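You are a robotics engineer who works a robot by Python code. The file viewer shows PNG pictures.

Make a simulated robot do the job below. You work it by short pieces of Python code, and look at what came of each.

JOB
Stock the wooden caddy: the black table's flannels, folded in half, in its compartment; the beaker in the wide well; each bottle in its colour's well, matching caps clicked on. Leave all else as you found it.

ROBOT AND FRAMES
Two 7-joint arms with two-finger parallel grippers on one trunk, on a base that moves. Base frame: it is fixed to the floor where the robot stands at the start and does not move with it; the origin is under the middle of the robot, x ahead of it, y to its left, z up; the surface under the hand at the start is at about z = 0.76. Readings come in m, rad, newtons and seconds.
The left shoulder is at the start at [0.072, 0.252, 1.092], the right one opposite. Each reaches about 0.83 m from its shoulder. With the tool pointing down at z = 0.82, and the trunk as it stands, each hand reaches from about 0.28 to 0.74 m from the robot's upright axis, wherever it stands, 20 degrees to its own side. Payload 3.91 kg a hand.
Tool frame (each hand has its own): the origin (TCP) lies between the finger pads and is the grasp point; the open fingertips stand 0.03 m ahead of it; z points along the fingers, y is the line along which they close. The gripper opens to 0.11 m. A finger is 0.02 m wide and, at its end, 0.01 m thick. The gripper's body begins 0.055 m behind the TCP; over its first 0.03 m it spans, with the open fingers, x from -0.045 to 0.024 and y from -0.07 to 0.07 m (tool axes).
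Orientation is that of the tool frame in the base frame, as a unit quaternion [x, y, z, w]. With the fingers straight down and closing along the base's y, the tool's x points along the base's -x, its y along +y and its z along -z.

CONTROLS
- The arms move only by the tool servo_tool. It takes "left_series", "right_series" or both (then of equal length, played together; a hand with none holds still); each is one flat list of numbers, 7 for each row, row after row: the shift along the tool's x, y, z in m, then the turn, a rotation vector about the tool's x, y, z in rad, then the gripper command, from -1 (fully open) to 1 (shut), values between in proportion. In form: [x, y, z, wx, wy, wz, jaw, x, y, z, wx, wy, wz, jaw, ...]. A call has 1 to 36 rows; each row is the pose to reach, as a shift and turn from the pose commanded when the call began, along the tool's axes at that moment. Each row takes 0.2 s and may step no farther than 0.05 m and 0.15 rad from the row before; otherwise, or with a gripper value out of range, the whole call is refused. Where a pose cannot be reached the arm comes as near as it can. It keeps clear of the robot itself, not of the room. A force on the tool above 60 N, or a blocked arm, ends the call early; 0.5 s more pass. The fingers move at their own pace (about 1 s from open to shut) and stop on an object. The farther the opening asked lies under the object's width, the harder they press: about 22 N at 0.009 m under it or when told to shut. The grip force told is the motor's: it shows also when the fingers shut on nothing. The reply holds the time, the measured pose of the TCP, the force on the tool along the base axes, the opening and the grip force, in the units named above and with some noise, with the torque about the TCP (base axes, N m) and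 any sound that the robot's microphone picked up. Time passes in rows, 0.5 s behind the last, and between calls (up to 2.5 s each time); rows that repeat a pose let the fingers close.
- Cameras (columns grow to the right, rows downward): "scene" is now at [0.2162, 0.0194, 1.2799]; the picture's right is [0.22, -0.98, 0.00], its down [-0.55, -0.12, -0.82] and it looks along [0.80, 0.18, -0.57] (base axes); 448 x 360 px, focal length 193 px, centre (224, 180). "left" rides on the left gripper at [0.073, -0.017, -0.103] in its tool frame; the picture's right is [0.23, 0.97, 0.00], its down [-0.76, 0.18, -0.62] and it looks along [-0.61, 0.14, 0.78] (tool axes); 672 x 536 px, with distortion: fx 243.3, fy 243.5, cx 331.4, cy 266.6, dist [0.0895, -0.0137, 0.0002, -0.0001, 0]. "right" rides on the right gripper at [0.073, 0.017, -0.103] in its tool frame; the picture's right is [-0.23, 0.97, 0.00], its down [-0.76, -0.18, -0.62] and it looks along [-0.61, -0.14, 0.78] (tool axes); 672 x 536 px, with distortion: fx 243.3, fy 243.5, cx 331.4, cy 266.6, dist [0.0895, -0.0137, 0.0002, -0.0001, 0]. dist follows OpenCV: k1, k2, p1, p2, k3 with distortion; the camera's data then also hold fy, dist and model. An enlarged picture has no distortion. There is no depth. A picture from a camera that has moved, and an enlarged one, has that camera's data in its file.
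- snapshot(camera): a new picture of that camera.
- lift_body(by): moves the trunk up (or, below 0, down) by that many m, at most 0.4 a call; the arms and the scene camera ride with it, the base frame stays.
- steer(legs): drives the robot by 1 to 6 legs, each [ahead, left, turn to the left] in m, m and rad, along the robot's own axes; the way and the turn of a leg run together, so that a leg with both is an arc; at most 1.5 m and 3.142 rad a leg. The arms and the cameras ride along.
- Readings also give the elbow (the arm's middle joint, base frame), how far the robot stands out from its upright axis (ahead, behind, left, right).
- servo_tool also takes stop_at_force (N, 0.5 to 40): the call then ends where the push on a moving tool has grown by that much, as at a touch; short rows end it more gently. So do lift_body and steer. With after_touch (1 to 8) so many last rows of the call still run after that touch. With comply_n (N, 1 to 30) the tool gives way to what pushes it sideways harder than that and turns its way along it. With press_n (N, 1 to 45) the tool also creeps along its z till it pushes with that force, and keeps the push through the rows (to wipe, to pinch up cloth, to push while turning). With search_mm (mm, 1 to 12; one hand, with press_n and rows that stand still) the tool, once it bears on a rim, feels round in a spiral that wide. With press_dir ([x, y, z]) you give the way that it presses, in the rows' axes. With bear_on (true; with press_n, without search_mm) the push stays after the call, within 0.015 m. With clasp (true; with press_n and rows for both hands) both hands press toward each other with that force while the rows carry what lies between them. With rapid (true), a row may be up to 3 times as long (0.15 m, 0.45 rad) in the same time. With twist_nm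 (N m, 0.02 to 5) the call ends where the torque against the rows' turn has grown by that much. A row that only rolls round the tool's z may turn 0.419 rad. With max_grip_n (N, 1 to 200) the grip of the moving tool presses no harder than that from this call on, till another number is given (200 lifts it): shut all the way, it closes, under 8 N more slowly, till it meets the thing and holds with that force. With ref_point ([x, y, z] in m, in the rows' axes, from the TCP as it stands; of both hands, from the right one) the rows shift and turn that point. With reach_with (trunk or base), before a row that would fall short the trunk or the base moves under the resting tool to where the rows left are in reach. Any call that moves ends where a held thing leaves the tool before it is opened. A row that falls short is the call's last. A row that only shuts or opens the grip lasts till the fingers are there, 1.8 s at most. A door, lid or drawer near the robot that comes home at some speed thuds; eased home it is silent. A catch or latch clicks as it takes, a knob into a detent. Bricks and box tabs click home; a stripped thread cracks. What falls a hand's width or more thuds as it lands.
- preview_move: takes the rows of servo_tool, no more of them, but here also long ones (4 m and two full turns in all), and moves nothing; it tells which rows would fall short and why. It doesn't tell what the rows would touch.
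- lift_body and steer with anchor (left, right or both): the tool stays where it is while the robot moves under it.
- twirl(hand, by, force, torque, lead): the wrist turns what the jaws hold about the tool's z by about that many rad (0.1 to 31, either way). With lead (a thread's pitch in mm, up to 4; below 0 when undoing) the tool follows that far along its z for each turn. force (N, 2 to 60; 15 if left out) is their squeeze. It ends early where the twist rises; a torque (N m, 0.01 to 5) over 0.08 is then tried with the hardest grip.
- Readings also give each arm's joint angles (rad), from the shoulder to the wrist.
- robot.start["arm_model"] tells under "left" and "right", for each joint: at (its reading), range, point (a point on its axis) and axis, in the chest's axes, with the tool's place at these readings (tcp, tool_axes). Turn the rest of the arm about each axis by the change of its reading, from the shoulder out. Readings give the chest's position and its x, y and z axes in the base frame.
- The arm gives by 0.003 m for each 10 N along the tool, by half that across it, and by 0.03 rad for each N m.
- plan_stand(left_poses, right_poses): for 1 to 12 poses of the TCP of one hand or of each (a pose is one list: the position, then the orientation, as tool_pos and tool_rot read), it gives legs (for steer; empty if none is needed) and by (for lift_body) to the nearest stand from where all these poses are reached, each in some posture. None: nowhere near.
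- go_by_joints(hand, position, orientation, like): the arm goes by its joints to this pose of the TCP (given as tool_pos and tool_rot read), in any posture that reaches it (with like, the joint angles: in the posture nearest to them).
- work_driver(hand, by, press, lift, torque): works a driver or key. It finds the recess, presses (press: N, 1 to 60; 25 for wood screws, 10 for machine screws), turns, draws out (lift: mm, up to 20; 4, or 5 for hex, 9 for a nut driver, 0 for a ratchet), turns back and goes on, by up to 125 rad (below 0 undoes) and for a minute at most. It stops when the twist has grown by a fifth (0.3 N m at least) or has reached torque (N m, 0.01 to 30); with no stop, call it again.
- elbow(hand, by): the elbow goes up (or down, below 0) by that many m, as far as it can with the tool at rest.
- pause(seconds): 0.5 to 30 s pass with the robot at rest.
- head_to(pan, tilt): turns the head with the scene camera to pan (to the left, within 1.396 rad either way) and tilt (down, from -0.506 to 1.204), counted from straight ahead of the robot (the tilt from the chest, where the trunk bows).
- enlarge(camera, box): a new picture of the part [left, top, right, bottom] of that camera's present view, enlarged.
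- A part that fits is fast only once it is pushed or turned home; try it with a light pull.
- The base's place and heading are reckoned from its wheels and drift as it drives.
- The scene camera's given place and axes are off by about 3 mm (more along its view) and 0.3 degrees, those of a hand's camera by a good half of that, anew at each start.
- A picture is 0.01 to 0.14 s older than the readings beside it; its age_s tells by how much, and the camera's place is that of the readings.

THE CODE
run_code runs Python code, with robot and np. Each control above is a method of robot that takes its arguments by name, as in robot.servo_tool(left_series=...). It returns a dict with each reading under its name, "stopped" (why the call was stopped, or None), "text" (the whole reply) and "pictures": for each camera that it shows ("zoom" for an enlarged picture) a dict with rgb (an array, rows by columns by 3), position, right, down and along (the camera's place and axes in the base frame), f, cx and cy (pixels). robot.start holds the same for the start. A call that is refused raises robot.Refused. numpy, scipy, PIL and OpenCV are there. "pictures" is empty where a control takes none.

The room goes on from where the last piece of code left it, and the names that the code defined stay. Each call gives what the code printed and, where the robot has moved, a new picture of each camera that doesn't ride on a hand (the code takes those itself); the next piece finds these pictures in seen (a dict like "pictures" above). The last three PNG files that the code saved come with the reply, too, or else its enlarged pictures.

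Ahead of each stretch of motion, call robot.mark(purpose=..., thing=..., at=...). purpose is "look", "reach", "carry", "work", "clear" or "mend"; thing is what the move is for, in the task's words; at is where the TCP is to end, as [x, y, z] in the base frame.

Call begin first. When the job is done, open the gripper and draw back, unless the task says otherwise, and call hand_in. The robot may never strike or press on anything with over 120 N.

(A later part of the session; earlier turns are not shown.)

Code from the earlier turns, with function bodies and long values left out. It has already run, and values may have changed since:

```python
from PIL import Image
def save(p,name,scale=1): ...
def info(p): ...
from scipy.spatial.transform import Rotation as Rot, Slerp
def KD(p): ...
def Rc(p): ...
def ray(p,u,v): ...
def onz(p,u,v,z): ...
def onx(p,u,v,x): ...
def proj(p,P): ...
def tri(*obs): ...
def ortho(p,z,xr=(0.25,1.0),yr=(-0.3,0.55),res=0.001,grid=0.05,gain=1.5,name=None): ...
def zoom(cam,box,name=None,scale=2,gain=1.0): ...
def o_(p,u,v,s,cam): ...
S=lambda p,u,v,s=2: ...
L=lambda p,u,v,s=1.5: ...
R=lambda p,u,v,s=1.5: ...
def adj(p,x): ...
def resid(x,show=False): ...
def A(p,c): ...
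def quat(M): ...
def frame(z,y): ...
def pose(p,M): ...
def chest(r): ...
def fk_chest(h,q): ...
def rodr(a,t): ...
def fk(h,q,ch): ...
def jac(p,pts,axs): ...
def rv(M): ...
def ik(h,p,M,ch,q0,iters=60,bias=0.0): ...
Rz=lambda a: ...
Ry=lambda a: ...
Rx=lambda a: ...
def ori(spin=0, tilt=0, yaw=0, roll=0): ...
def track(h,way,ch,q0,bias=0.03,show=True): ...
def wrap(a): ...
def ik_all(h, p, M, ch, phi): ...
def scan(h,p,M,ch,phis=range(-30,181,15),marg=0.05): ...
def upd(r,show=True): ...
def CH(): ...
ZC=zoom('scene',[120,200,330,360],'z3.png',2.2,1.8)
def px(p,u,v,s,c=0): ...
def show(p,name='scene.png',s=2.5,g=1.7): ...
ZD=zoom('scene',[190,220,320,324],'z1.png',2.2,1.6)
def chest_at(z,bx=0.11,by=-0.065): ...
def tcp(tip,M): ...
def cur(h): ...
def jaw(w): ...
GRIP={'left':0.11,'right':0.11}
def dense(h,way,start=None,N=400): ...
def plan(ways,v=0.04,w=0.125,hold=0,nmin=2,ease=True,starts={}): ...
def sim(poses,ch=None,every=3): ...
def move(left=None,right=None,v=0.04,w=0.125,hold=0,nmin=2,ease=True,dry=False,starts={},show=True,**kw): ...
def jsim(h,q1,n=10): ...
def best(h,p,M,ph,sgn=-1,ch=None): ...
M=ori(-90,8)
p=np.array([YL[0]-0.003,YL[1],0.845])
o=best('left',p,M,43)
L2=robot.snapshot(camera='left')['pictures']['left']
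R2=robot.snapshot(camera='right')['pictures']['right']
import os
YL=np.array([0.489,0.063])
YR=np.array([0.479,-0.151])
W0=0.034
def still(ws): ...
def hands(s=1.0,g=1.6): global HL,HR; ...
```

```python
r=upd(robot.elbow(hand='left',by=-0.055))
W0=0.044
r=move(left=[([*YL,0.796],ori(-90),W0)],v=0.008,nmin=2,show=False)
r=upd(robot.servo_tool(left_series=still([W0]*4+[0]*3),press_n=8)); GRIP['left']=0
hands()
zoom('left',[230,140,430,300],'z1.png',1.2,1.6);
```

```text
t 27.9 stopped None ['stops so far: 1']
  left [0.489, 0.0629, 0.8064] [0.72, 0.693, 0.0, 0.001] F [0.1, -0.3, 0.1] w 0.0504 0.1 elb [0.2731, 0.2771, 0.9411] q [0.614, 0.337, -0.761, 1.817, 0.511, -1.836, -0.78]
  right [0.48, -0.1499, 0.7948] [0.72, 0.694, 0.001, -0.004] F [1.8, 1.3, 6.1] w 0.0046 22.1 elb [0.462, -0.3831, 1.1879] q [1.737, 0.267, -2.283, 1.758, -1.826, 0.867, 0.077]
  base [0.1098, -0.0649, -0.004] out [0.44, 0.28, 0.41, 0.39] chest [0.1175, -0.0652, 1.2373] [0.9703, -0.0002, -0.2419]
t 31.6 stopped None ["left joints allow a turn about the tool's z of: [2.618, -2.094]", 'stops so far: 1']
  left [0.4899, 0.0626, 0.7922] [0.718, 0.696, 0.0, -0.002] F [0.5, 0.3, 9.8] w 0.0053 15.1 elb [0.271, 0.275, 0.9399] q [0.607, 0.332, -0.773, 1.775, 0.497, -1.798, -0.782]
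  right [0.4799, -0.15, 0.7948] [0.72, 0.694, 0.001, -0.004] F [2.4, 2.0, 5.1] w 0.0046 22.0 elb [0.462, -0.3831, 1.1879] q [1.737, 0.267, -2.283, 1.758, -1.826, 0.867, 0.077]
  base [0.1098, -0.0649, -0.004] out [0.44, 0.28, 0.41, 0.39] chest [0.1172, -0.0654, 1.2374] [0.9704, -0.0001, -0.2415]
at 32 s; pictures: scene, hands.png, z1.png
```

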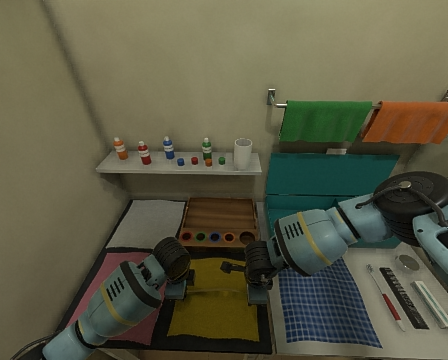

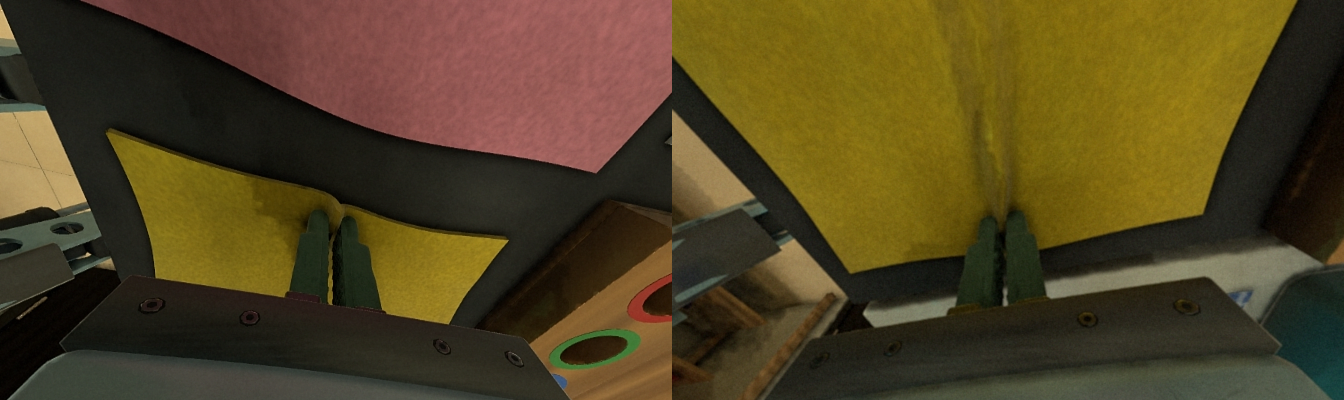

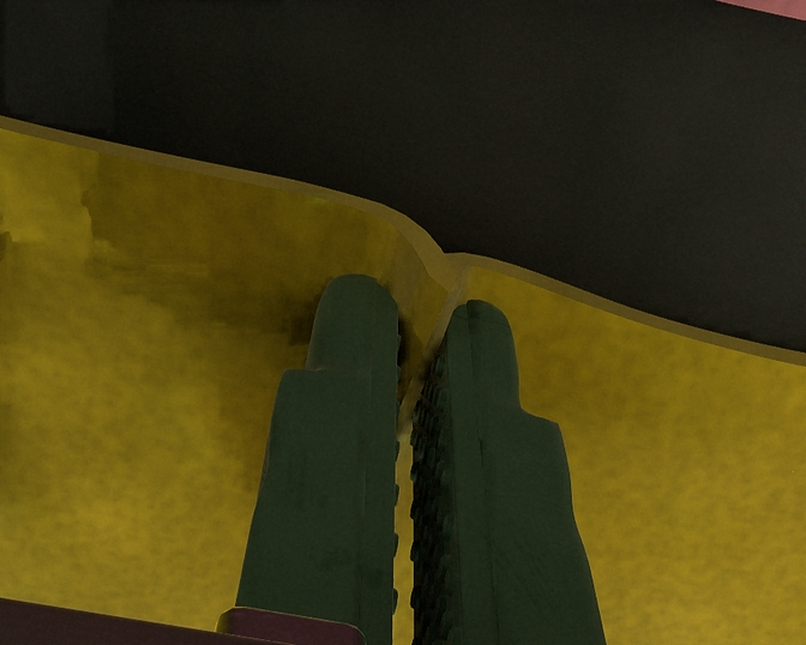

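```python
def two(path,half,dz=(0.0,0.0025),w=None):
    # path: (tip x, tip y, tip z, tilt[, opening]) of the middle between the hands
    Lw=[];Rw=[]
    for p in path:
        M=ori(-90,p[3]); c=np.array(p[:3]); g=p[4] if len(p)>4 else w
        Lw.append((tcp(c+[half[0],half[1],dz[0]],M),M,g)); Rw.append((tcp(c+[-half[0],-half[1],dz[1]],M),M,g))
    return dict(left=Lw,right=Rw)
half=((cur('left')[0]-cur('right')[0])/2)[:2]; c0=(cur('left')[0]+cur('right')[0])/2; print(half,c0)
robot.mark(purpose='work',thing="yellow flannel",at=[0.57,0.062,0.91])
P1=two([(0.488,c0[1],0.80,10),(0.515,c0[1],0.85,24),(0.585,c0[1],0.888,34)],half)
move(**P1,v=0.022,w=0.08,dry=True)
r=move(**P1,v=0.022,w=0.08)
hands(); zoom('scene',[130,190,320,342],'z1.png',2.2,1.6);
```

```text
[0.005  0.1063] [ 0.4849 -0.0437  0.7935]
sim left rows 11 err 0.000 q [ 0.71  0.41 -0.79  2.04  0.2  -1.64 -0.73] elbow end [0.2956 0.2985 0.9608] ymax 0.304 zmin 0.940
sim right rows 11 err 0.000 q [ 1.98  0.28 -2.28  2.   -2.37  1.12  0.53] elbow end [ 0.4617 -0.3869  1.266 ] ymax -0.384 zmin 1.195
every row is in reach
t 34.3 stopped None ["left joints allow a turn about the tool's z of: [3.665, -1.745]", "right joints allow a turn about the tool's z of: [3.316, -3.84]", 'stops so far: 1']
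  left [0.5731, 0.0633, 0.9096] [0.686, 0.667, 0.203, 0.206] F [0.2, -0.7, 0.0] w 0.0048 13.8 elb [0.2959, 0.2978, 0.96] q [0.705, 0.407, -0.794, 2.033, 0.192, -1.637, -0.723]
  right [0.5626, -0.1495, 0.9143] [0.685, 0.667, 0.203, 0.213] F [-0.1, -0.6, -0.8] w 0.0044 21.7 elb [0.4588, -0.408, 1.2341] q [1.873, 0.349, -2.161, 2.004, -2.412, 1.216, 0.433]
  base [0.1098, -0.0649, -0.004] out [0.49, 0.28, 0.44, 0.42] chest [0.1177, -0.0655, 1.2371] [0.9701, -0.0001, -0.2426]
at 35 s; pictures: scene, hands.png, z1.png
```

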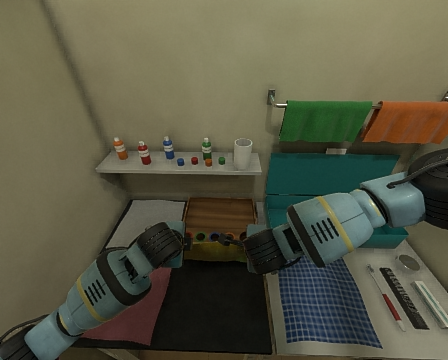

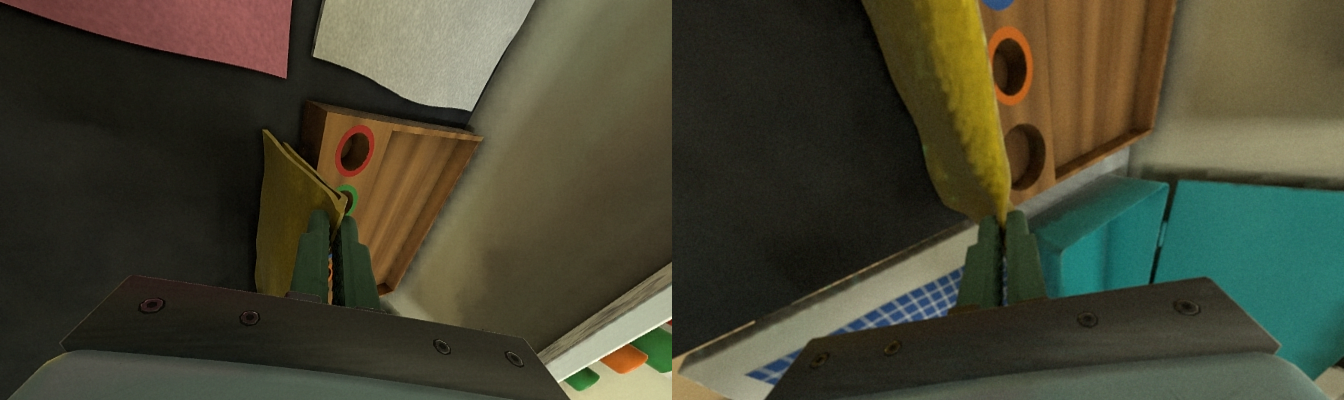

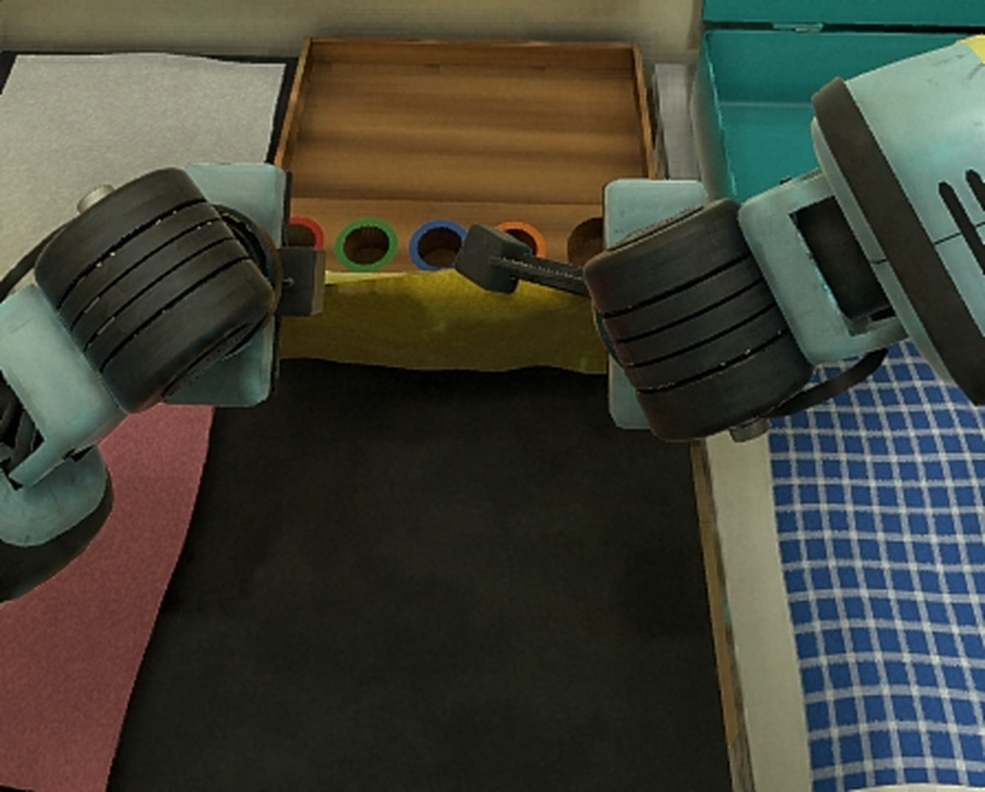

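```python
robot.mark(purpose='carry',thing="yellow flannel",at=[0.838,0.06,0.812])
P2=two([(0.66,-0.0445,0.892,39),(0.75,-0.0455,0.878,41)],half)
r=move(**P2,v=0.024,w=0.08,show=False)
r=upd(robot.lift_body(by=-0.055,anchor='both'))
hands(); zoom('scene',[150,170,310,298],'z1.png',2.2,1.6);
P3=two([(0.81,-0.046,0.835,41),(0.85,-0.0465,0.797,41)],half)
move(**P3,v=0.02,dry=True);
```

```text
t 38.7 stopped None ['stops so far: 1']
  left [0.7347, 0.0613, 0.9024] [0.671, 0.651, 0.245, 0.255] F [0.2, -0.9, 0.2] w 0.0048 14.4 elb [0.394, 0.2593, 0.938] q [1.115, 0.279, -0.716, 1.66, 0.22, -1.449, -0.88]
  right [0.725, -0.1514, 0.9044] [0.672, 0.652, 0.245, 0.252] F [0.3, -0.9, -0.7] w 0.0044 21.7 elb [0.4892, -0.3979, 1.1902] q [2.086, 0.321, -2.091, 1.63, -2.316, 1.03, 0.147]
  base [0.1098, -0.0649, -0.004] out [0.66, 0.28, 0.4, 0.41] chest [0.1469, -0.0656, 1.1781] [0.9181, -0.0001, -0.3965]
sim left rows 9 err 0.000 q [ 1.27  0.1  -0.74  0.96  0.23 -1.   -0.99] elbow end [0.4336 0.2002 0.9714] ymax 0.257 zmin 0.939
sim right rows 9 err 0.000 q [ 1.85  0.1  -2.1   0.94 -2.18  0.72 -0.17] elbow end [ 0.494  -0.3253  1.1112] ymax -0.325 zmin 1.111
every row is in reach
at 40 s; pictures: scene, hands.png, z1.png
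```

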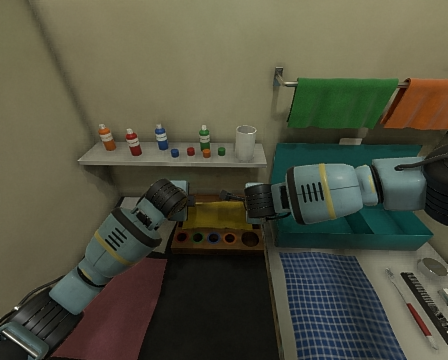

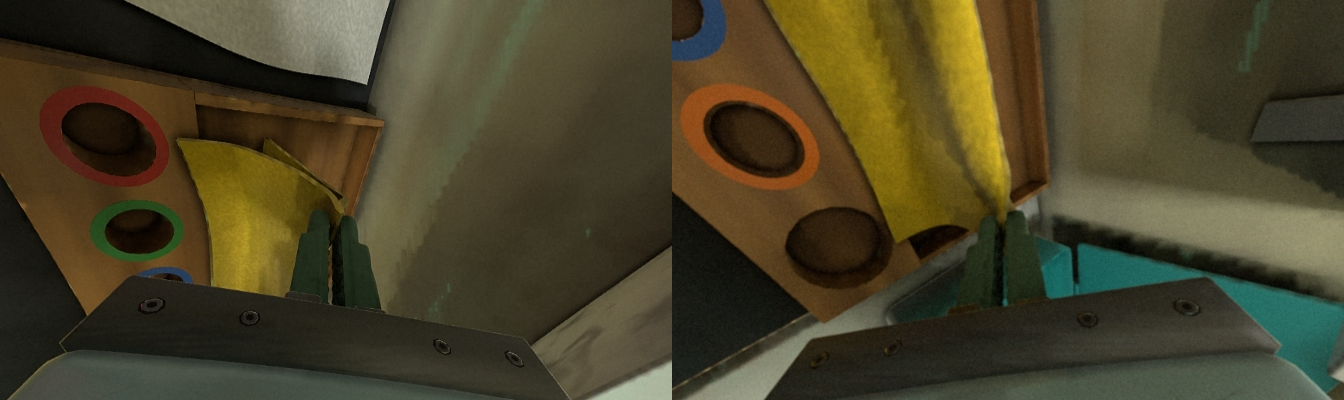

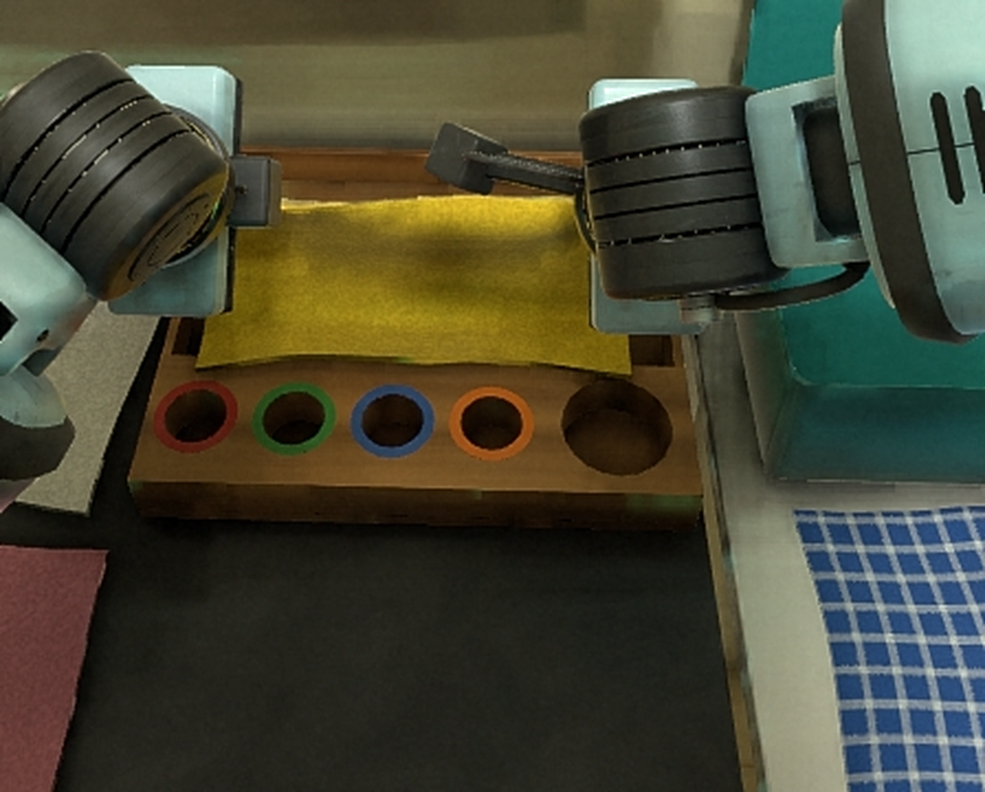

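```python
P3=two([(0.79,-0.046,0.866,43),(0.83,-0.0465,0.836,44),(0.854,-0.047,0.794,42)],half,dz=(0,0.002))
r=move(**P3,v=0.016,w=0.08)
hands(); zoom('left',[130,80,430,320],'z1.png',1.3,1.8); zoom('right',[160,40,460,280],'z2.png',1.3,1.8);
```

```text
t 42.5 stopped None ["left joints allow a turn about the tool's z of: [2.967, -2.967]", "right joints allow a turn about the tool's z of: [3.665, -2.967]", 'stops so far: 1']
  left [0.839, 0.0602, 0.8142] [0.67, 0.65, 0.249, 0.258] F [-0.5, -0.8, 0.3] w 0.0048 15.0 elb [0.434, 0.1972, 0.972] q [1.274, 0.094, -0.74, 0.923, 0.216, -0.956, -0.986]
  right [0.8285, -0.1528, 0.8159] [0.672, 0.649, 0.249, 0.255] F [0.2, -0.8, -0.6] w 0.0044 21.8 elb [0.492, -0.3228, 1.102] q [1.817, 0.094, -2.079, 0.906, -2.211, 0.712, -0.175]
  base [0.1098, -0.0649, -0.004] out [0.76, 0.28, 0.34, 0.34] chest [0.1469, -0.0656, 1.1781] [0.9181, -0.0001, -0.3963]
at 42 s; pictures: scene, hands.png, z1.png, z2.png
```

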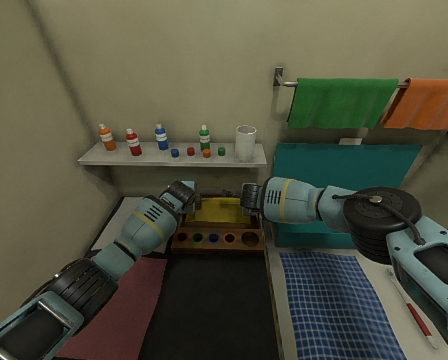

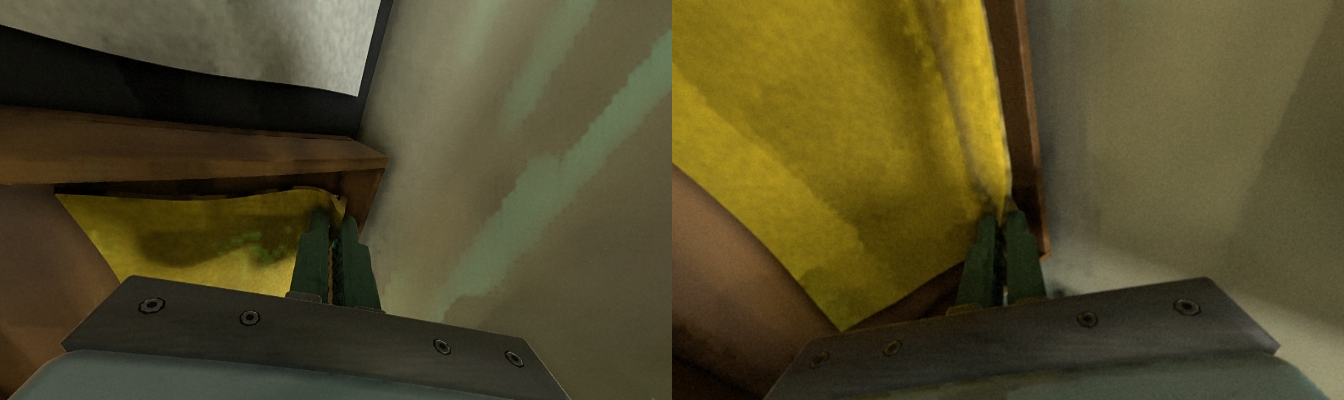

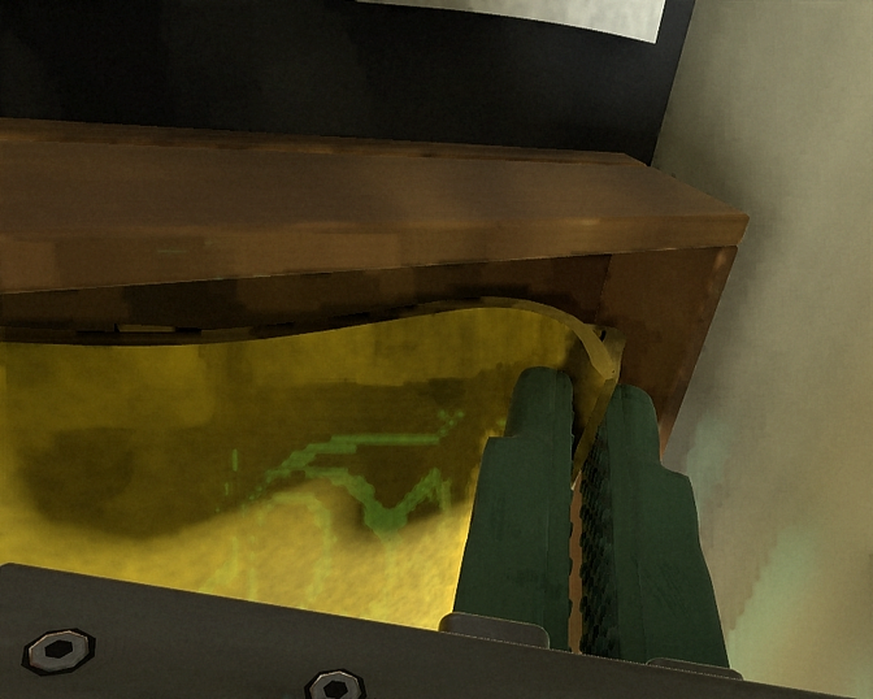

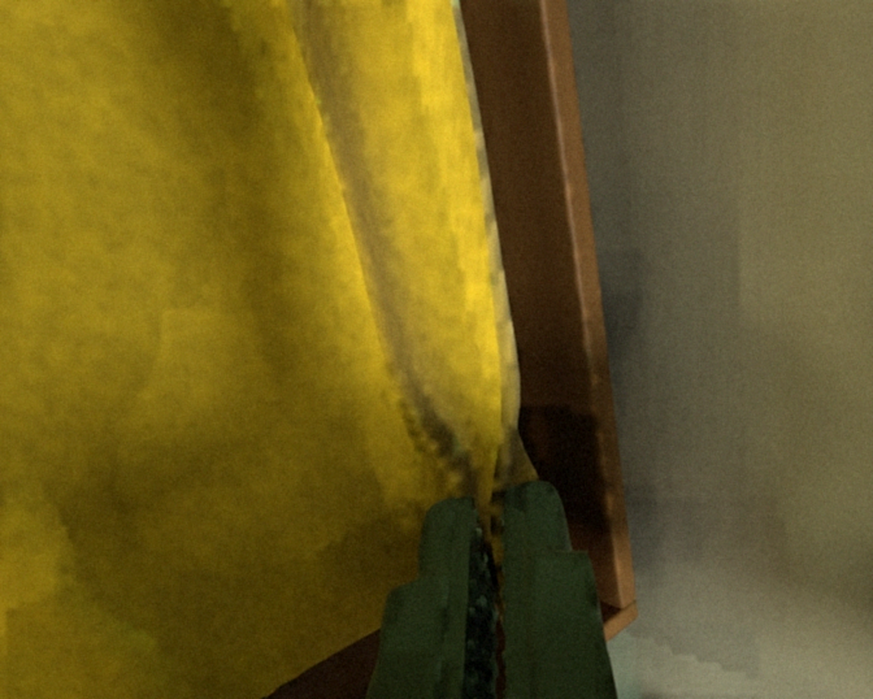

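```python
print('left corner',onz(HL,55,195,0.776),'right corner',onz(HR,842-672,331,0.776))
print('caddy FL top',onz(HL,387,158,0.7954),'FR',onz(HR,1049-672,254,0.7954))
Zs=zoom('scene',[165,185,275,273],'z1.png',2.2,1.6)
ortho(A(Zs,0),0.776,xr=(0.6,0.92),yr=(-0.24,0.14),res=0.0005,grid=0.02,name='o1.png');
```

```text
left corner [0.7533 0.0865 0.776 ] right corner [ 0.749  -0.1611  0.776 ]
caddy FL top [0.8885 0.1003 0.7954] FR [ 0.8814 -0.1973  0.7954]
at 42 s; pictures: z1.png, o1.png
```

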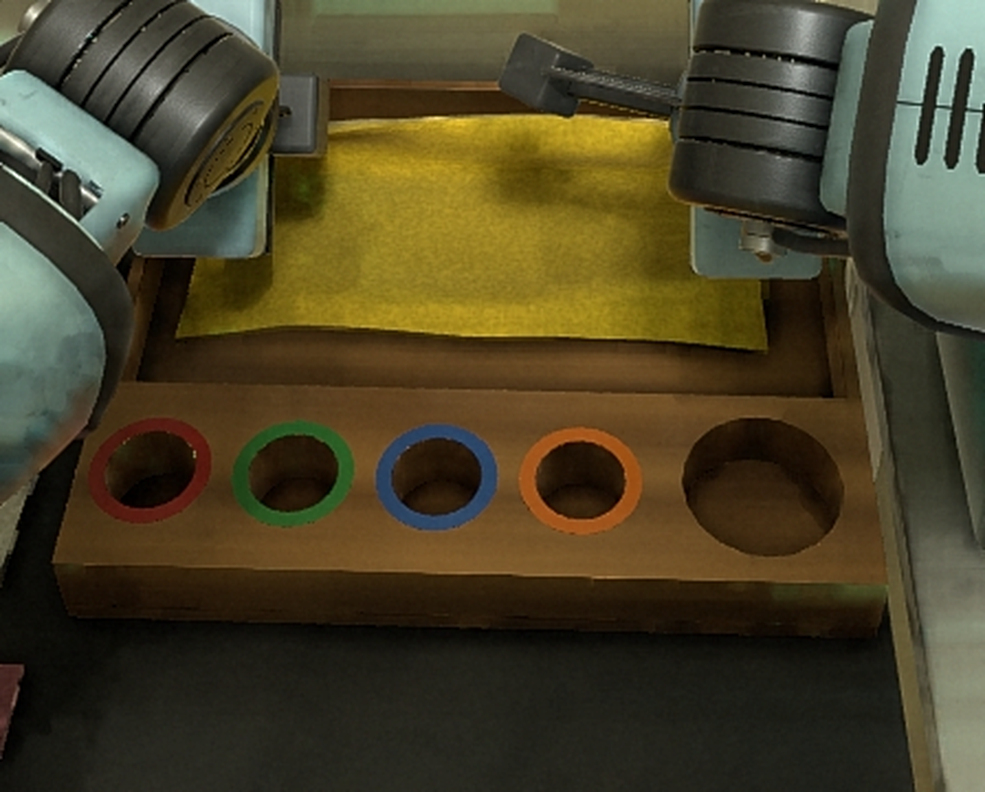

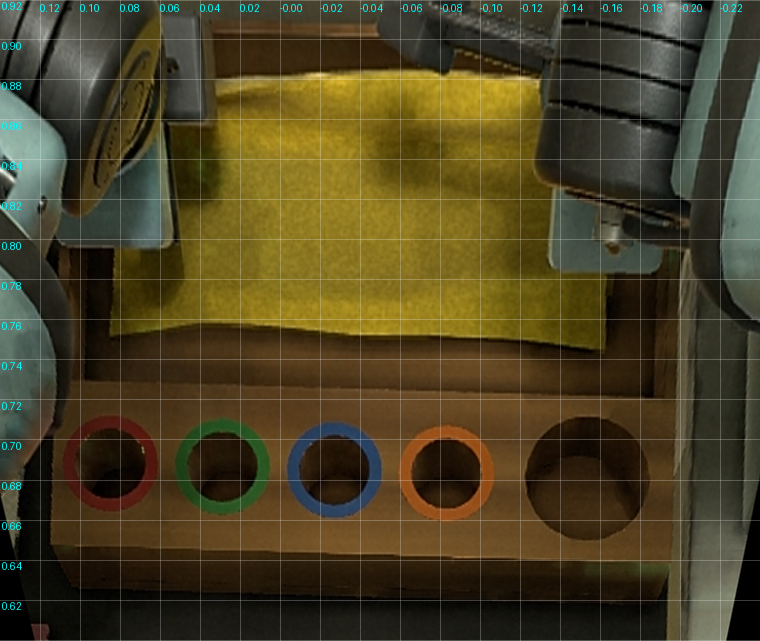

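```python
robot.mark(purpose='clear',thing="yellow flannel",at=[0.77,0.06,0.88])
P4=two([(0.853,-0.047,0.793,42,0.018),(0.842,-0.047,0.806,42,0.024),(0.80,-0.047,0.852,40,0.03)],half,dz=(0,0.002))
out,poses=plan(P4,v=0.014,w=0.08)
for k in out: out[k]=[0,0,0,0,0,0,jaw(0.018)]*2+[ (jaw(0.018) if i%7==6 and x>jaw(0.018) else x) for i,x in enumerate(out[k])]
r=upd(robot.servo_tool(**out)); GRIP['left']=GRIP['right']=0.03
hands(); Zs=zoom('scene',[165,175,275,263],'z1.png',2.2,1.6)
```

```text
t 45.4 stopped None ["left joints allow a turn about the tool's z of: [3.142, -2.443]", "right joints allow a turn about the tool's z of: [3.665, -3.142]", 'stops so far: 1']
  left [0.7859, 0.0594, 0.8752] [0.675, 0.655, 0.238, 0.244] F [0.1, -0.7, 0.2] w 0.0279 0.1 elb [0.4161, 0.2349, 0.955] q [1.203, 0.204, -0.721, 1.363, 0.241, -1.299, -0.941]
  right [0.776, -0.152, 0.8772] [0.673, 0.655, 0.238, 0.248] F [0.2, -1.0, -0.7] w 0.0286 0.1 elb [0.495, -0.372, 1.164] q [2.004, 0.241, -2.089, 1.349, -2.243, 0.902, -0.01]
  base [0.1098, -0.0649, -0.004] out [0.72, 0.28, 0.38, 0.39] chest [0.147, -0.0656, 1.178] [0.918, -0.0001, -0.3966]
at 45 s; pictures: scene, hands.png, z1.png
```

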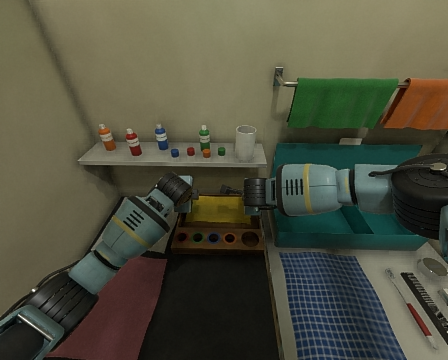

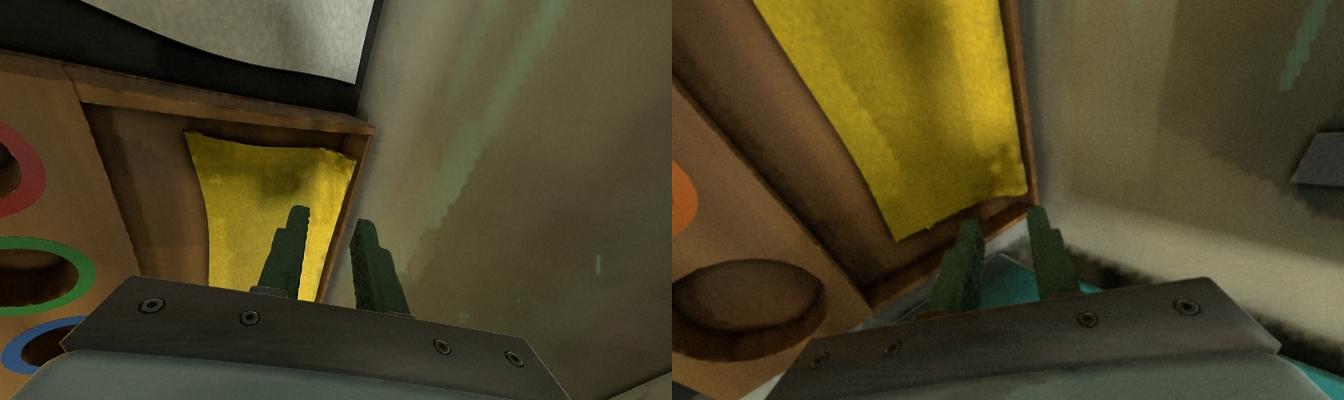

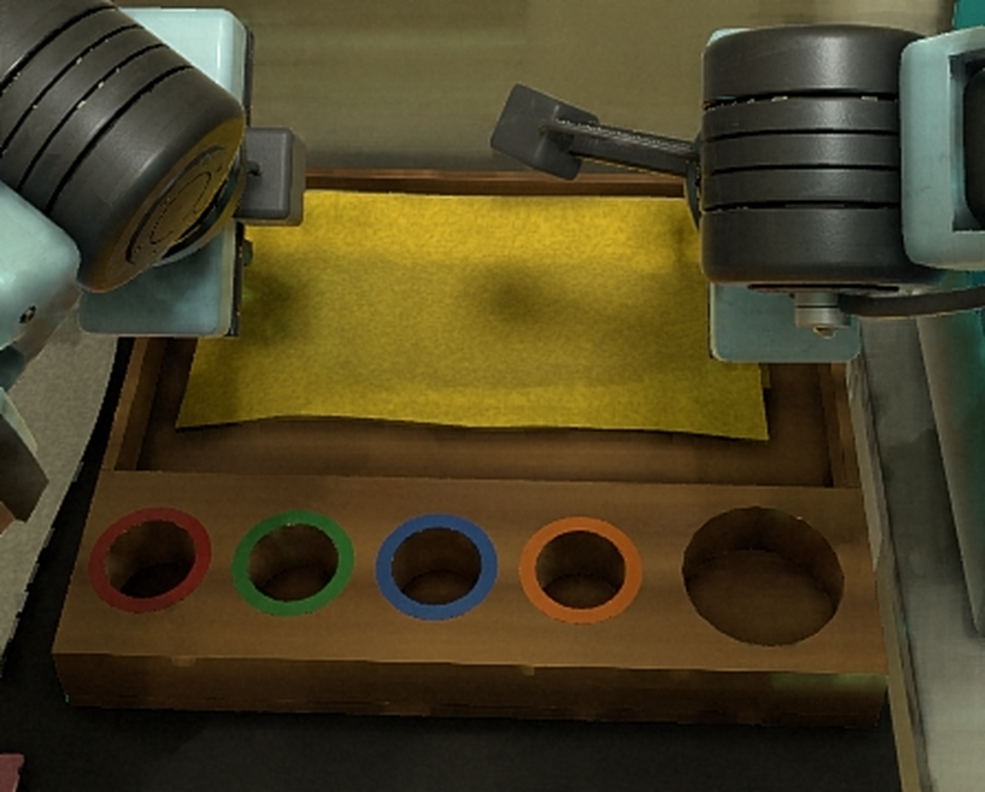

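```python
a=zoom('left',[160,90,400,230],'z1.png',1.5,2.0); b=zoom('right',[180,130,400,290],'z2.png',1.5,2.0)
ortho(HL,0.776,xr=(0.70,0.90),yr=(-0.0,0.13),res=0.0004,grid=0.02,name='o1.png');x1=np.array(Image.open('o1.png'))
ortho(HR,0.776,xr=(0.70,0.90),yr=(-0.22,-0.05),res=0.0004,grid=0.02,name='o1.png');x2=np.array(Image.open('o1.png'))
Image.fromarray(np.hstack([x1,x2])).save('o1.png')
```

```text
at 45 s; pictures: z1.png, z2.png, o1.png
```

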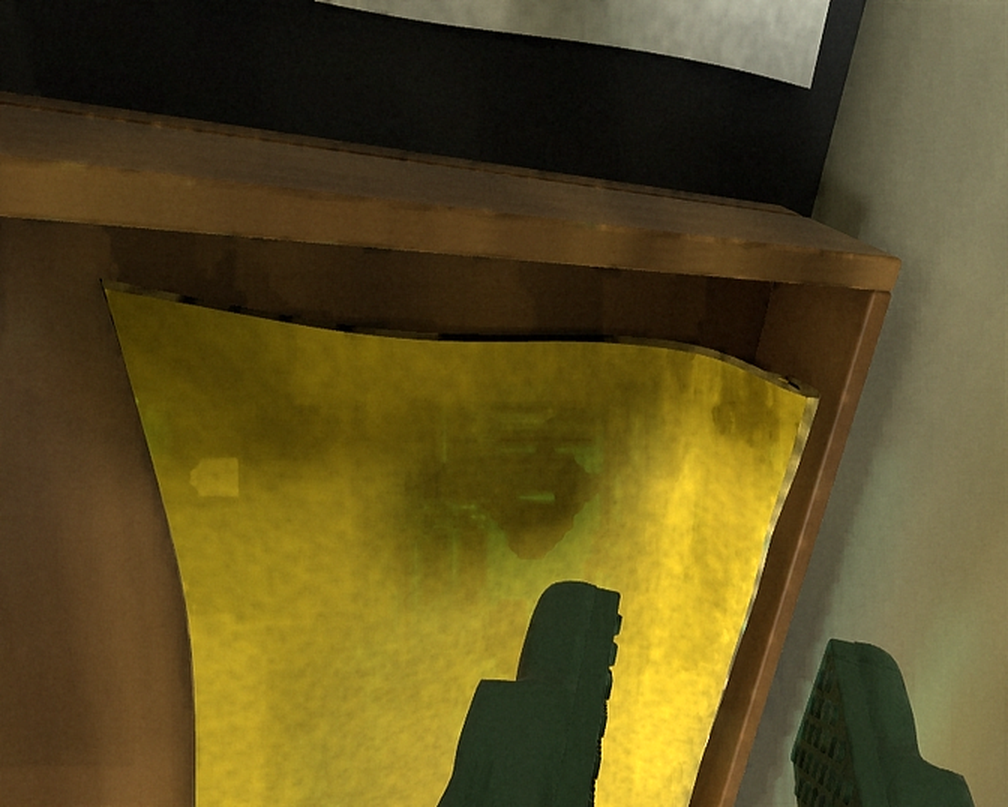

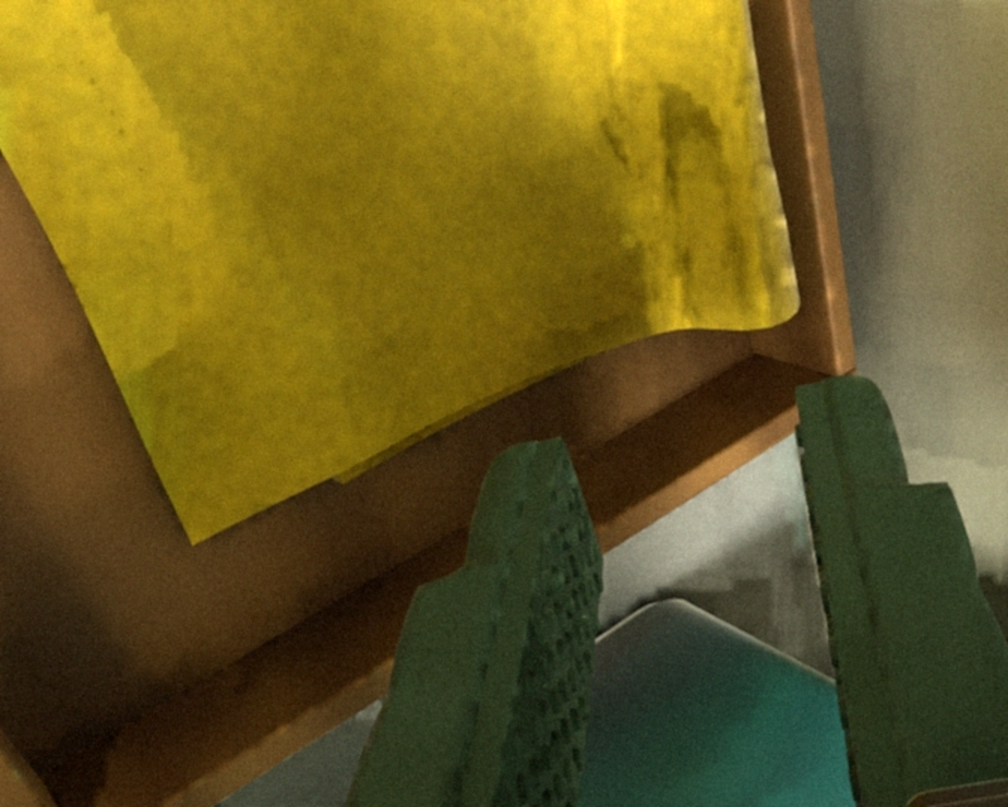

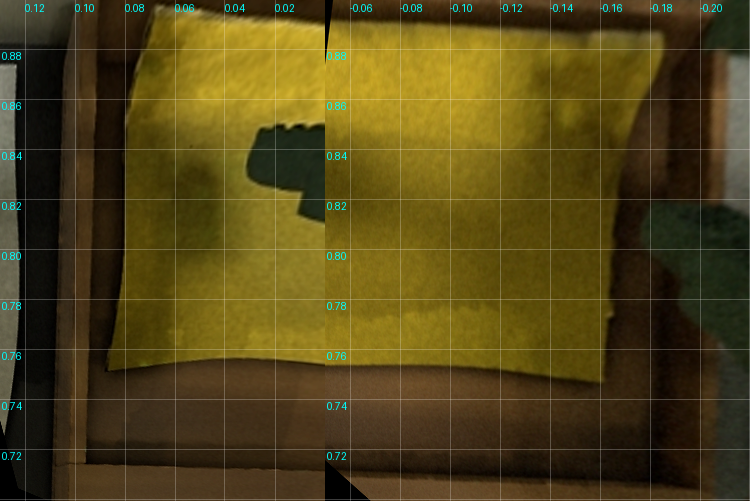

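```python
REL={}
for h,P in(('left',HL),('right',HR)):
    p,M=cur(h); REL[h]=(M.T@(P['position']-p),M.T@Rc(P),P)
def camat(h,p,q):
    M=Rot.from_quat(q).as_matrix(); t,Rr,P=REL[h]; c=dict(P); c['position']=np.array(p)+M@t; c['right'],c['down'],c['along']=(M@Rr).T; return c
c=camat('right',[0.4799,-0.15,0.7948],[0.72,0.694,0.001,-0.004]); print('right pinched',onz(c,178,273,0.7655),onz(c,531,214,0.7655))
c=camat('right',[0.4797,-0.1502,0.795],[0.719,0.695,0.001,0.0]); print('right 1st pinch',onz(c,181,276,0.7655),onz(c,528,217,0.7655))
print('right before',onz(R2,288/1.5,362/1.5,0.7655),onz(R2,749/1.5,278/1.5,0.7655))
c=camat('left',[0.4899,0.0626,0.7922],[0.718,0.696,0.0,-0.002]); print('left pinched',onz(c,107,131,0.7635),onz(c,508,240,0.7635))
c=camat('left',[0.4887,0.0627,0.8053],[0.72,0.693,0.0,0.0]); print('left before 2nd',onz(c,90,123,0.7635),onz(c,523,234,0.7635))
print('left before',onz(L2,146/1.5,167/1.5,0.7635),onz(L2,700/1.5,297/1.5,0.7635))
c=camat('left',[0.5731,0.0633,0.9096],[0.686,0.667,0.203,0.206])
def ony(p,u,v,y):
    o,d=ray(p,u,v); return o+d*(y-o[1])/d[1]
print('hanging',ony(c,263,129,0.09),ony(c,281,142,0.085))
print('now right: top corner',onz(b,192/1.5,545/1.5,0.776),'low corner',onz(b,345/1.5,484/1.5,0.773))
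print('now left: top corner',onz(a,104/1.5,287/1.5,0.775),'low?',onz(a,185/1.5,295/1.5,0.772),'fold',ony(a,815/1.5,398/1.5,0.08),'floor corner',onz(a,775/1.5,283/1.5,0.769))
a2=zoom('left',[175,110,275,160],'z1.png',1.5,3.0);a3=zoom('left',[280,125,380,185],'z2.png',1.5,2.5)
```

```text
right pinched [ 0.3691 -0.157   0.7655] [ 0.5913 -0.1722  0.7655]
right 1st pinch [ 0.3696 -0.1603  0.7655] [ 0.5909 -0.1745  0.7655]
right before [ 0.3532 -0.1564  0.7655] [ 0.6067 -0.173   0.7655]
left pinched [0.379  0.0912 0.7635] [0.5989 0.075  0.7635]
left before 2nd [0.3625 0.0897 0.7635] [0.6166 0.0737 0.7635]
left before [0.363  0.0931 0.7635] [0.6164 0.0777 0.7635]
hanging [0.5848 0.09   0.7873] [0.5948 0.085  0.7976]
now right: top corner [ 0.7474 -0.1613  0.776 ] low corner [ 0.7761 -0.1672  0.773 ]
now left: top corner [0.7522 0.0869 0.775 ] low? [0.7635 0.0852 0.772 ] fold [0.8618 0.08   0.8074] floor corner [0.8835 0.089  0.769 ]
at 45 s; pictures: z1.png, z2.png
```

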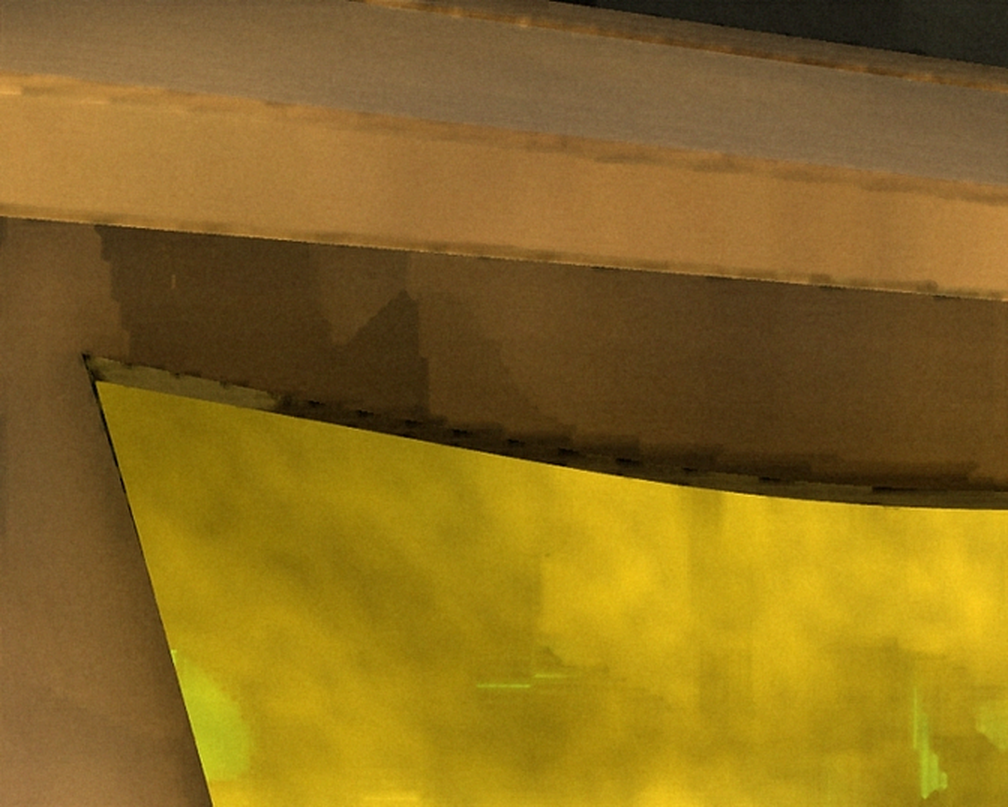

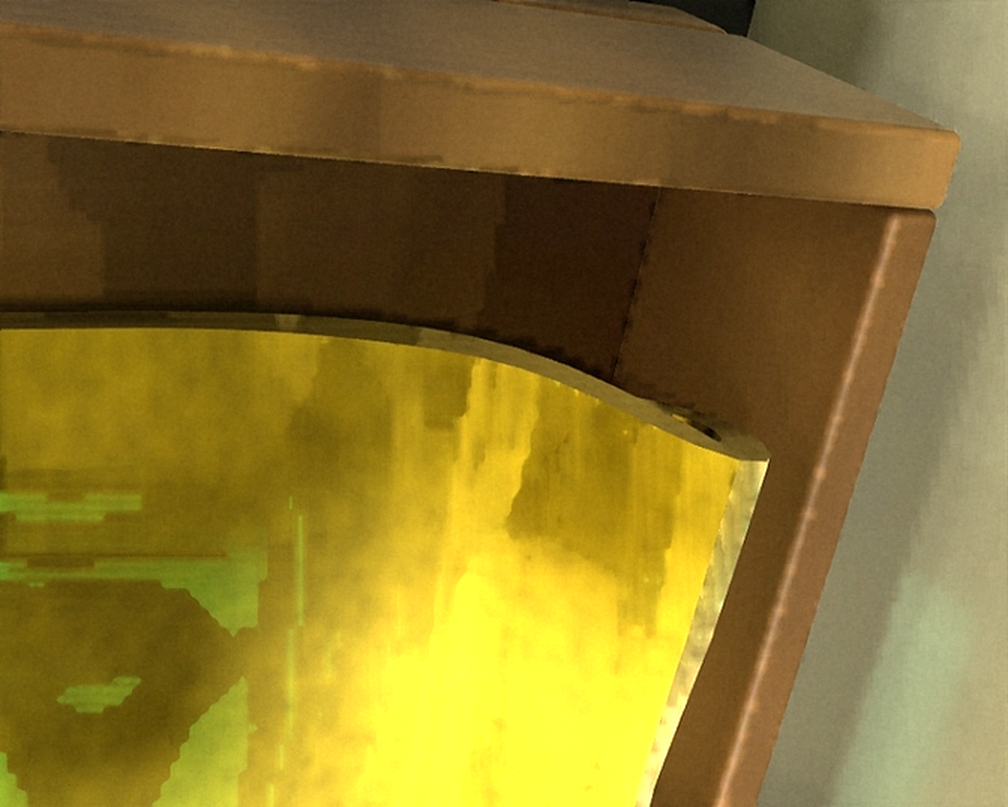

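```python
robot.mark(purpose='mend',thing="yellow flannel",at=[0.755,0.055,0.80])
def tipw(x,y,z,M,g=None): return (tcp([x,y,z],M),M,g)
M22=ori(0,22)
wl=[tipw(0.775,0.07,0.850,ori(-60,33),0.034),tipw(0.762,0.065,0.825,ori(-20,25),0.036),tipw(0.767,0.055,0.795,M22,0.036)]
wr=[tipw(0.768,-0.148,0.852,ori(-60,33),0.034),tipw(0.757,-0.14,0.827,ori(-20,25),0.036),tipw(0.762,-0.130,0.797,M22,0.036)]
ps=move(left=wl,right=wr,v=0.03,w=0.13,dry=True)
# clearance of wrist housing and gripper corners from the shelf edge, and of the gripper from the caddy's rim
def hull(p,M):
    pts=[[x,y,z] for x in(-0.045,0.024) for y in(-0.07,0.07) for z in(-0.055,-0.085)]+[[x,y,-0.115] for x in(-0.045,0.024) for y in(-0.06,0.06)]+[[0.073+a,b,-0.103+c] for a in(-0.02,0.02) for b in(-0.04,0.04) for c in(-0.02,0.02)]
    return p+np.array(pts)@M.T
def shelfdist(P):
    P=np.atleast_2d(P); xe=0.7735+0.031*(P[:,1]+0.194)
    dx=np.maximum(xe-P[:,0],0); dz=np.maximum(np.maximum(1.012-P[:,2],P[:,2]-1.031),0); dy=np.maximum(-0.197-P[:,1],0)
    return np.sqrt(dx*dx+dz*dz+dy*dy)
def clear(ps):
    for h,L_ in ps.items():
        print(h,'shelf-wrist %.3f'%min(shelfdist(p-0.19*M[:,2]).min()-0.06 for p,M,_ in L_),'shelf-body %.3f'%min(shelfdist(hull(p,M)).min() for p,M,_ in L_),'body zmin %.3f'%min(hull(p,M)[:,2].min() for p,M,_ in L_),'y range %.3f %.3f'%(min(hull(p,M)[:,1].min() for p,M,_ in L_),max(hull(p,M)[:,1].max() for p,M,_ in L_)))
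clear(ps)
for z in (1.2376,1.22):
    c2=chest_at(z); print('chest',z)
    for h,y,ph,sgn in (('left',0.043,30,-1),('right',-0.118,115,1)):
        try: q=best(h,tcp([0.765,y,0.775],M22),M22,ph,sgn,c2)[0]
        except Exception as e: print(h,'unreachable'); continue
        track(h,[(tcp([x,y,zz],ori(0,t)),ori(0,t)) for x,zz,t in((0.72,0.83,22),(0.60,0.85,22),(0.48,0.81,18),(0.385,0.767,10))],c2,q,bias=0.0)
```

```text
sim left rows 14 err 0.000 q [ 1.09 -0.1  -0.27  1.2  -0.   -1.52  0.26] elbow end [0.3963 0.1454 0.932 ] ymax 0.234 zmin 0.928
sim right rows 14 err 0.000 q [ 2.    0.08 -2.23  1.12 -1.66  0.82 -1.91] elbow end [ 0.4992 -0.3219  1.1591] ymax -0.322 zmin 1.159
every row is in reach
left shelf-wrist 0.038 shelf-body 0.020 body zmin 0.865 y range -0.016 0.173
right shelf-wrist 0.037 shelf-body 0.018 body zmin 0.867 y range -0.226 -0.045
chest 1.2376
left [0.7088 0.0433 0.8578] err 0.000 [ 0.96  0.11 -0.66  1.24  0.3  -1.45  0.55] elbow [0.38 0.2  1.  ] ymax 0.20
left [0.5888 0.0433 0.8778] err 0.000 [ 0.71  0.24 -0.69  1.81  0.25 -1.71  0.7 ] elbow [0.31 0.25 0.95] ymax 0.25
left [0.4707 0.0433 0.8385] err 0.000 [ 0.45  0.32 -0.78  2.09  0.16 -1.77  0.82] elbow [0.23 0.27 0.92] ymax 0.27
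left [0.3798 0.0432 0.7965] err 0.000 [ 0.27  0.37 -0.84  2.16  0.13 -1.78  0.89] elbow [0.17 0.29 0.91] ymax 0.29
right [ 0.7088 -0.1177  0.8578] err 0.000 [ 1.77  0.07 -2.22  1.12 -1.75  0.82 -1.83] elbow [ 0.47 -0.32  1.2 ] ymax -0.28
right [ 0.5888 -0.1177  0.8778] err 0.000 [ 1.93  0.16 -2.28  1.71 -2.03  0.92 -1.3 ] elbow [ 0.47 -0.35  1.25] ymax -0.33
right [ 0.4707 -0.1177  0.8385] err 0.000 [ 1.84  0.14 -2.32  1.98 -2.23  1.05 -0.97] elbow [ 0.47 -0.34  1.22] ymax -0.34
right [ 0.3798 -0.1178  0.7965] err 0.000 [ 1.69  0.11 -2.35  2.06 -2.29  1.08 -0.85] elbow [ 0.47 -0.33  1.17] ymax -0.33
chest 1.22
left [0.7088 0.0433 0.8578] err 0.000 [ 1.    0.12 -0.66  1.31  0.3  -1.51  0.56] elbow [0.38 0.21 0.98] ymax 0.21
left [0.5888 0.0433 0.8778] err 0.000 [ 0.76  0.24 -0.69  1.87  0.26 -1.77  0.71] elbow [0.32 0.25 0.93] ymax 0.25
left [0.4707 0.0433 0.8385] err 0.000 [ 0.5   0.32 -0.77  2.14  0.17 -1.84  0.83] elbow [0.24 0.27 0.9 ] ymax 0.27
left [0.3798 0.0432 0.7965] err 0.000 [ 0.31  0.37 -0.84  2.22  0.14 -1.85  0.9 ] elbow [0.17 0.29 0.9 ] ymax 0.29
right [ 0.7088 -0.1177  0.8578] err 0.000 [ 1.83  0.1  -2.17  1.2  -1.79  0.87 -1.81] elbow [ 0.48 -0.33  1.19] ymax -0.30
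right [ 0.5888 -0.1177  0.8778] err 0.000 [ 1.97  0.2  -2.22  1.77 -2.03  0.98 -1.32] elbow [ 0.48 -0.36  1.24] ymax -0.34
right [ 0.4707 -0.1177  0.8385] err 0.000 [ 1.88  0.18 -2.26  2.04 -2.22  1.11 -0.99] elbow [ 0.48 -0.35  1.2 ] ymax -0.35
right [ 0.3798 -0.1178  0.7965] err 0.000 [ 1.73  0.14 -2.3   2.12 -2.28  1.14 -0.86] elbow [ 0.47 -0.34  1.15] ymax -0.34
at 45 s; pictures: scene
```

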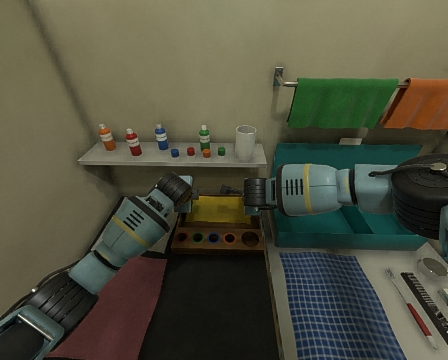

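```python
print('teal near-left top',tri(px(ZD,634,93,2.2),px(ZC,958,226,2.2)), onx(*px(ZD,634,93,2.2),0.655),'bottom',onz(*px(ZD,608,192,2.2),0.76))
wl=[tipw(0.770,0.07,0.845,ori(-62,34),0.034),tipw(0.762,0.066,0.822,ori(-22,26),0.036),tipw(0.767,0.055,0.792,M22,0.036)]
wr=[tipw(0.763,-0.134,0.847,ori(-62,34),0.034),tipw(0.757,-0.128,0.824,ori(-22,26),0.036),tipw(0.762,-0.130,0.794,M22,0.036)]
clear(plan(dict(left=wl,right=wr),v=0.03,w=0.13)[1])
r=move(left=wl,right=wr,v=0.03,w=0.13)
hands(); a=zoom('left',[200,90,460,290],'z1.png',1.3,1.8); b=zoom('right',[200,90,460,290],'z2.png',1.3,1.8)
```

```text
teal near-left top (array([ 0.6698, -0.2427,  0.8321]), array([0.0019, 0.0019])) [ 0.655  -0.2384  0.8507] bottom [ 0.6603 -0.2408  0.76  ]
left shelf-wrist 0.038 shelf-body 0.024 body zmin 0.862 y range -0.015 0.174
right shelf-wrist 0.037 shelf-body 0.022 body zmin 0.864 y range -0.211 -0.030
t 48.6 stopped None ["left joints allow a turn about the tool's z of: [3.84, -1.222]", "right joints allow a turn about the tool's z of: [5.061, -1.047]", 'stops so far: 1']
  left [0.7554, 0.0555, 0.8206] [0.018, 0.981, -0.004, 0.191] F [0.0, -0.6, 0.1] w 0.0351 0.0 elb [0.3951, 0.1449, 0.9319] q [1.087, -0.099, -0.271, 1.201, 0.0, -1.508, 0.255]
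  right [0.7499, -0.1294, 0.8216] [0.013, 0.982, -0.002, 0.19] F [0.0, -0.6, -0.3] w 0.0344 0.1 elb [0.4991, -0.3238, 1.154] q [1.983, 0.091, -2.208, 1.121, -1.681, 0.827, -1.916]
  base [0.1098, -0.0649, -0.004] out [0.67, 0.28, 0.31, 0.34] chest [0.1469, -0.0656, 1.178] [0.918, -0.0001, -0.3965]
at 49 s; pictures: scene, hands.png, z1.png, z2.png
```

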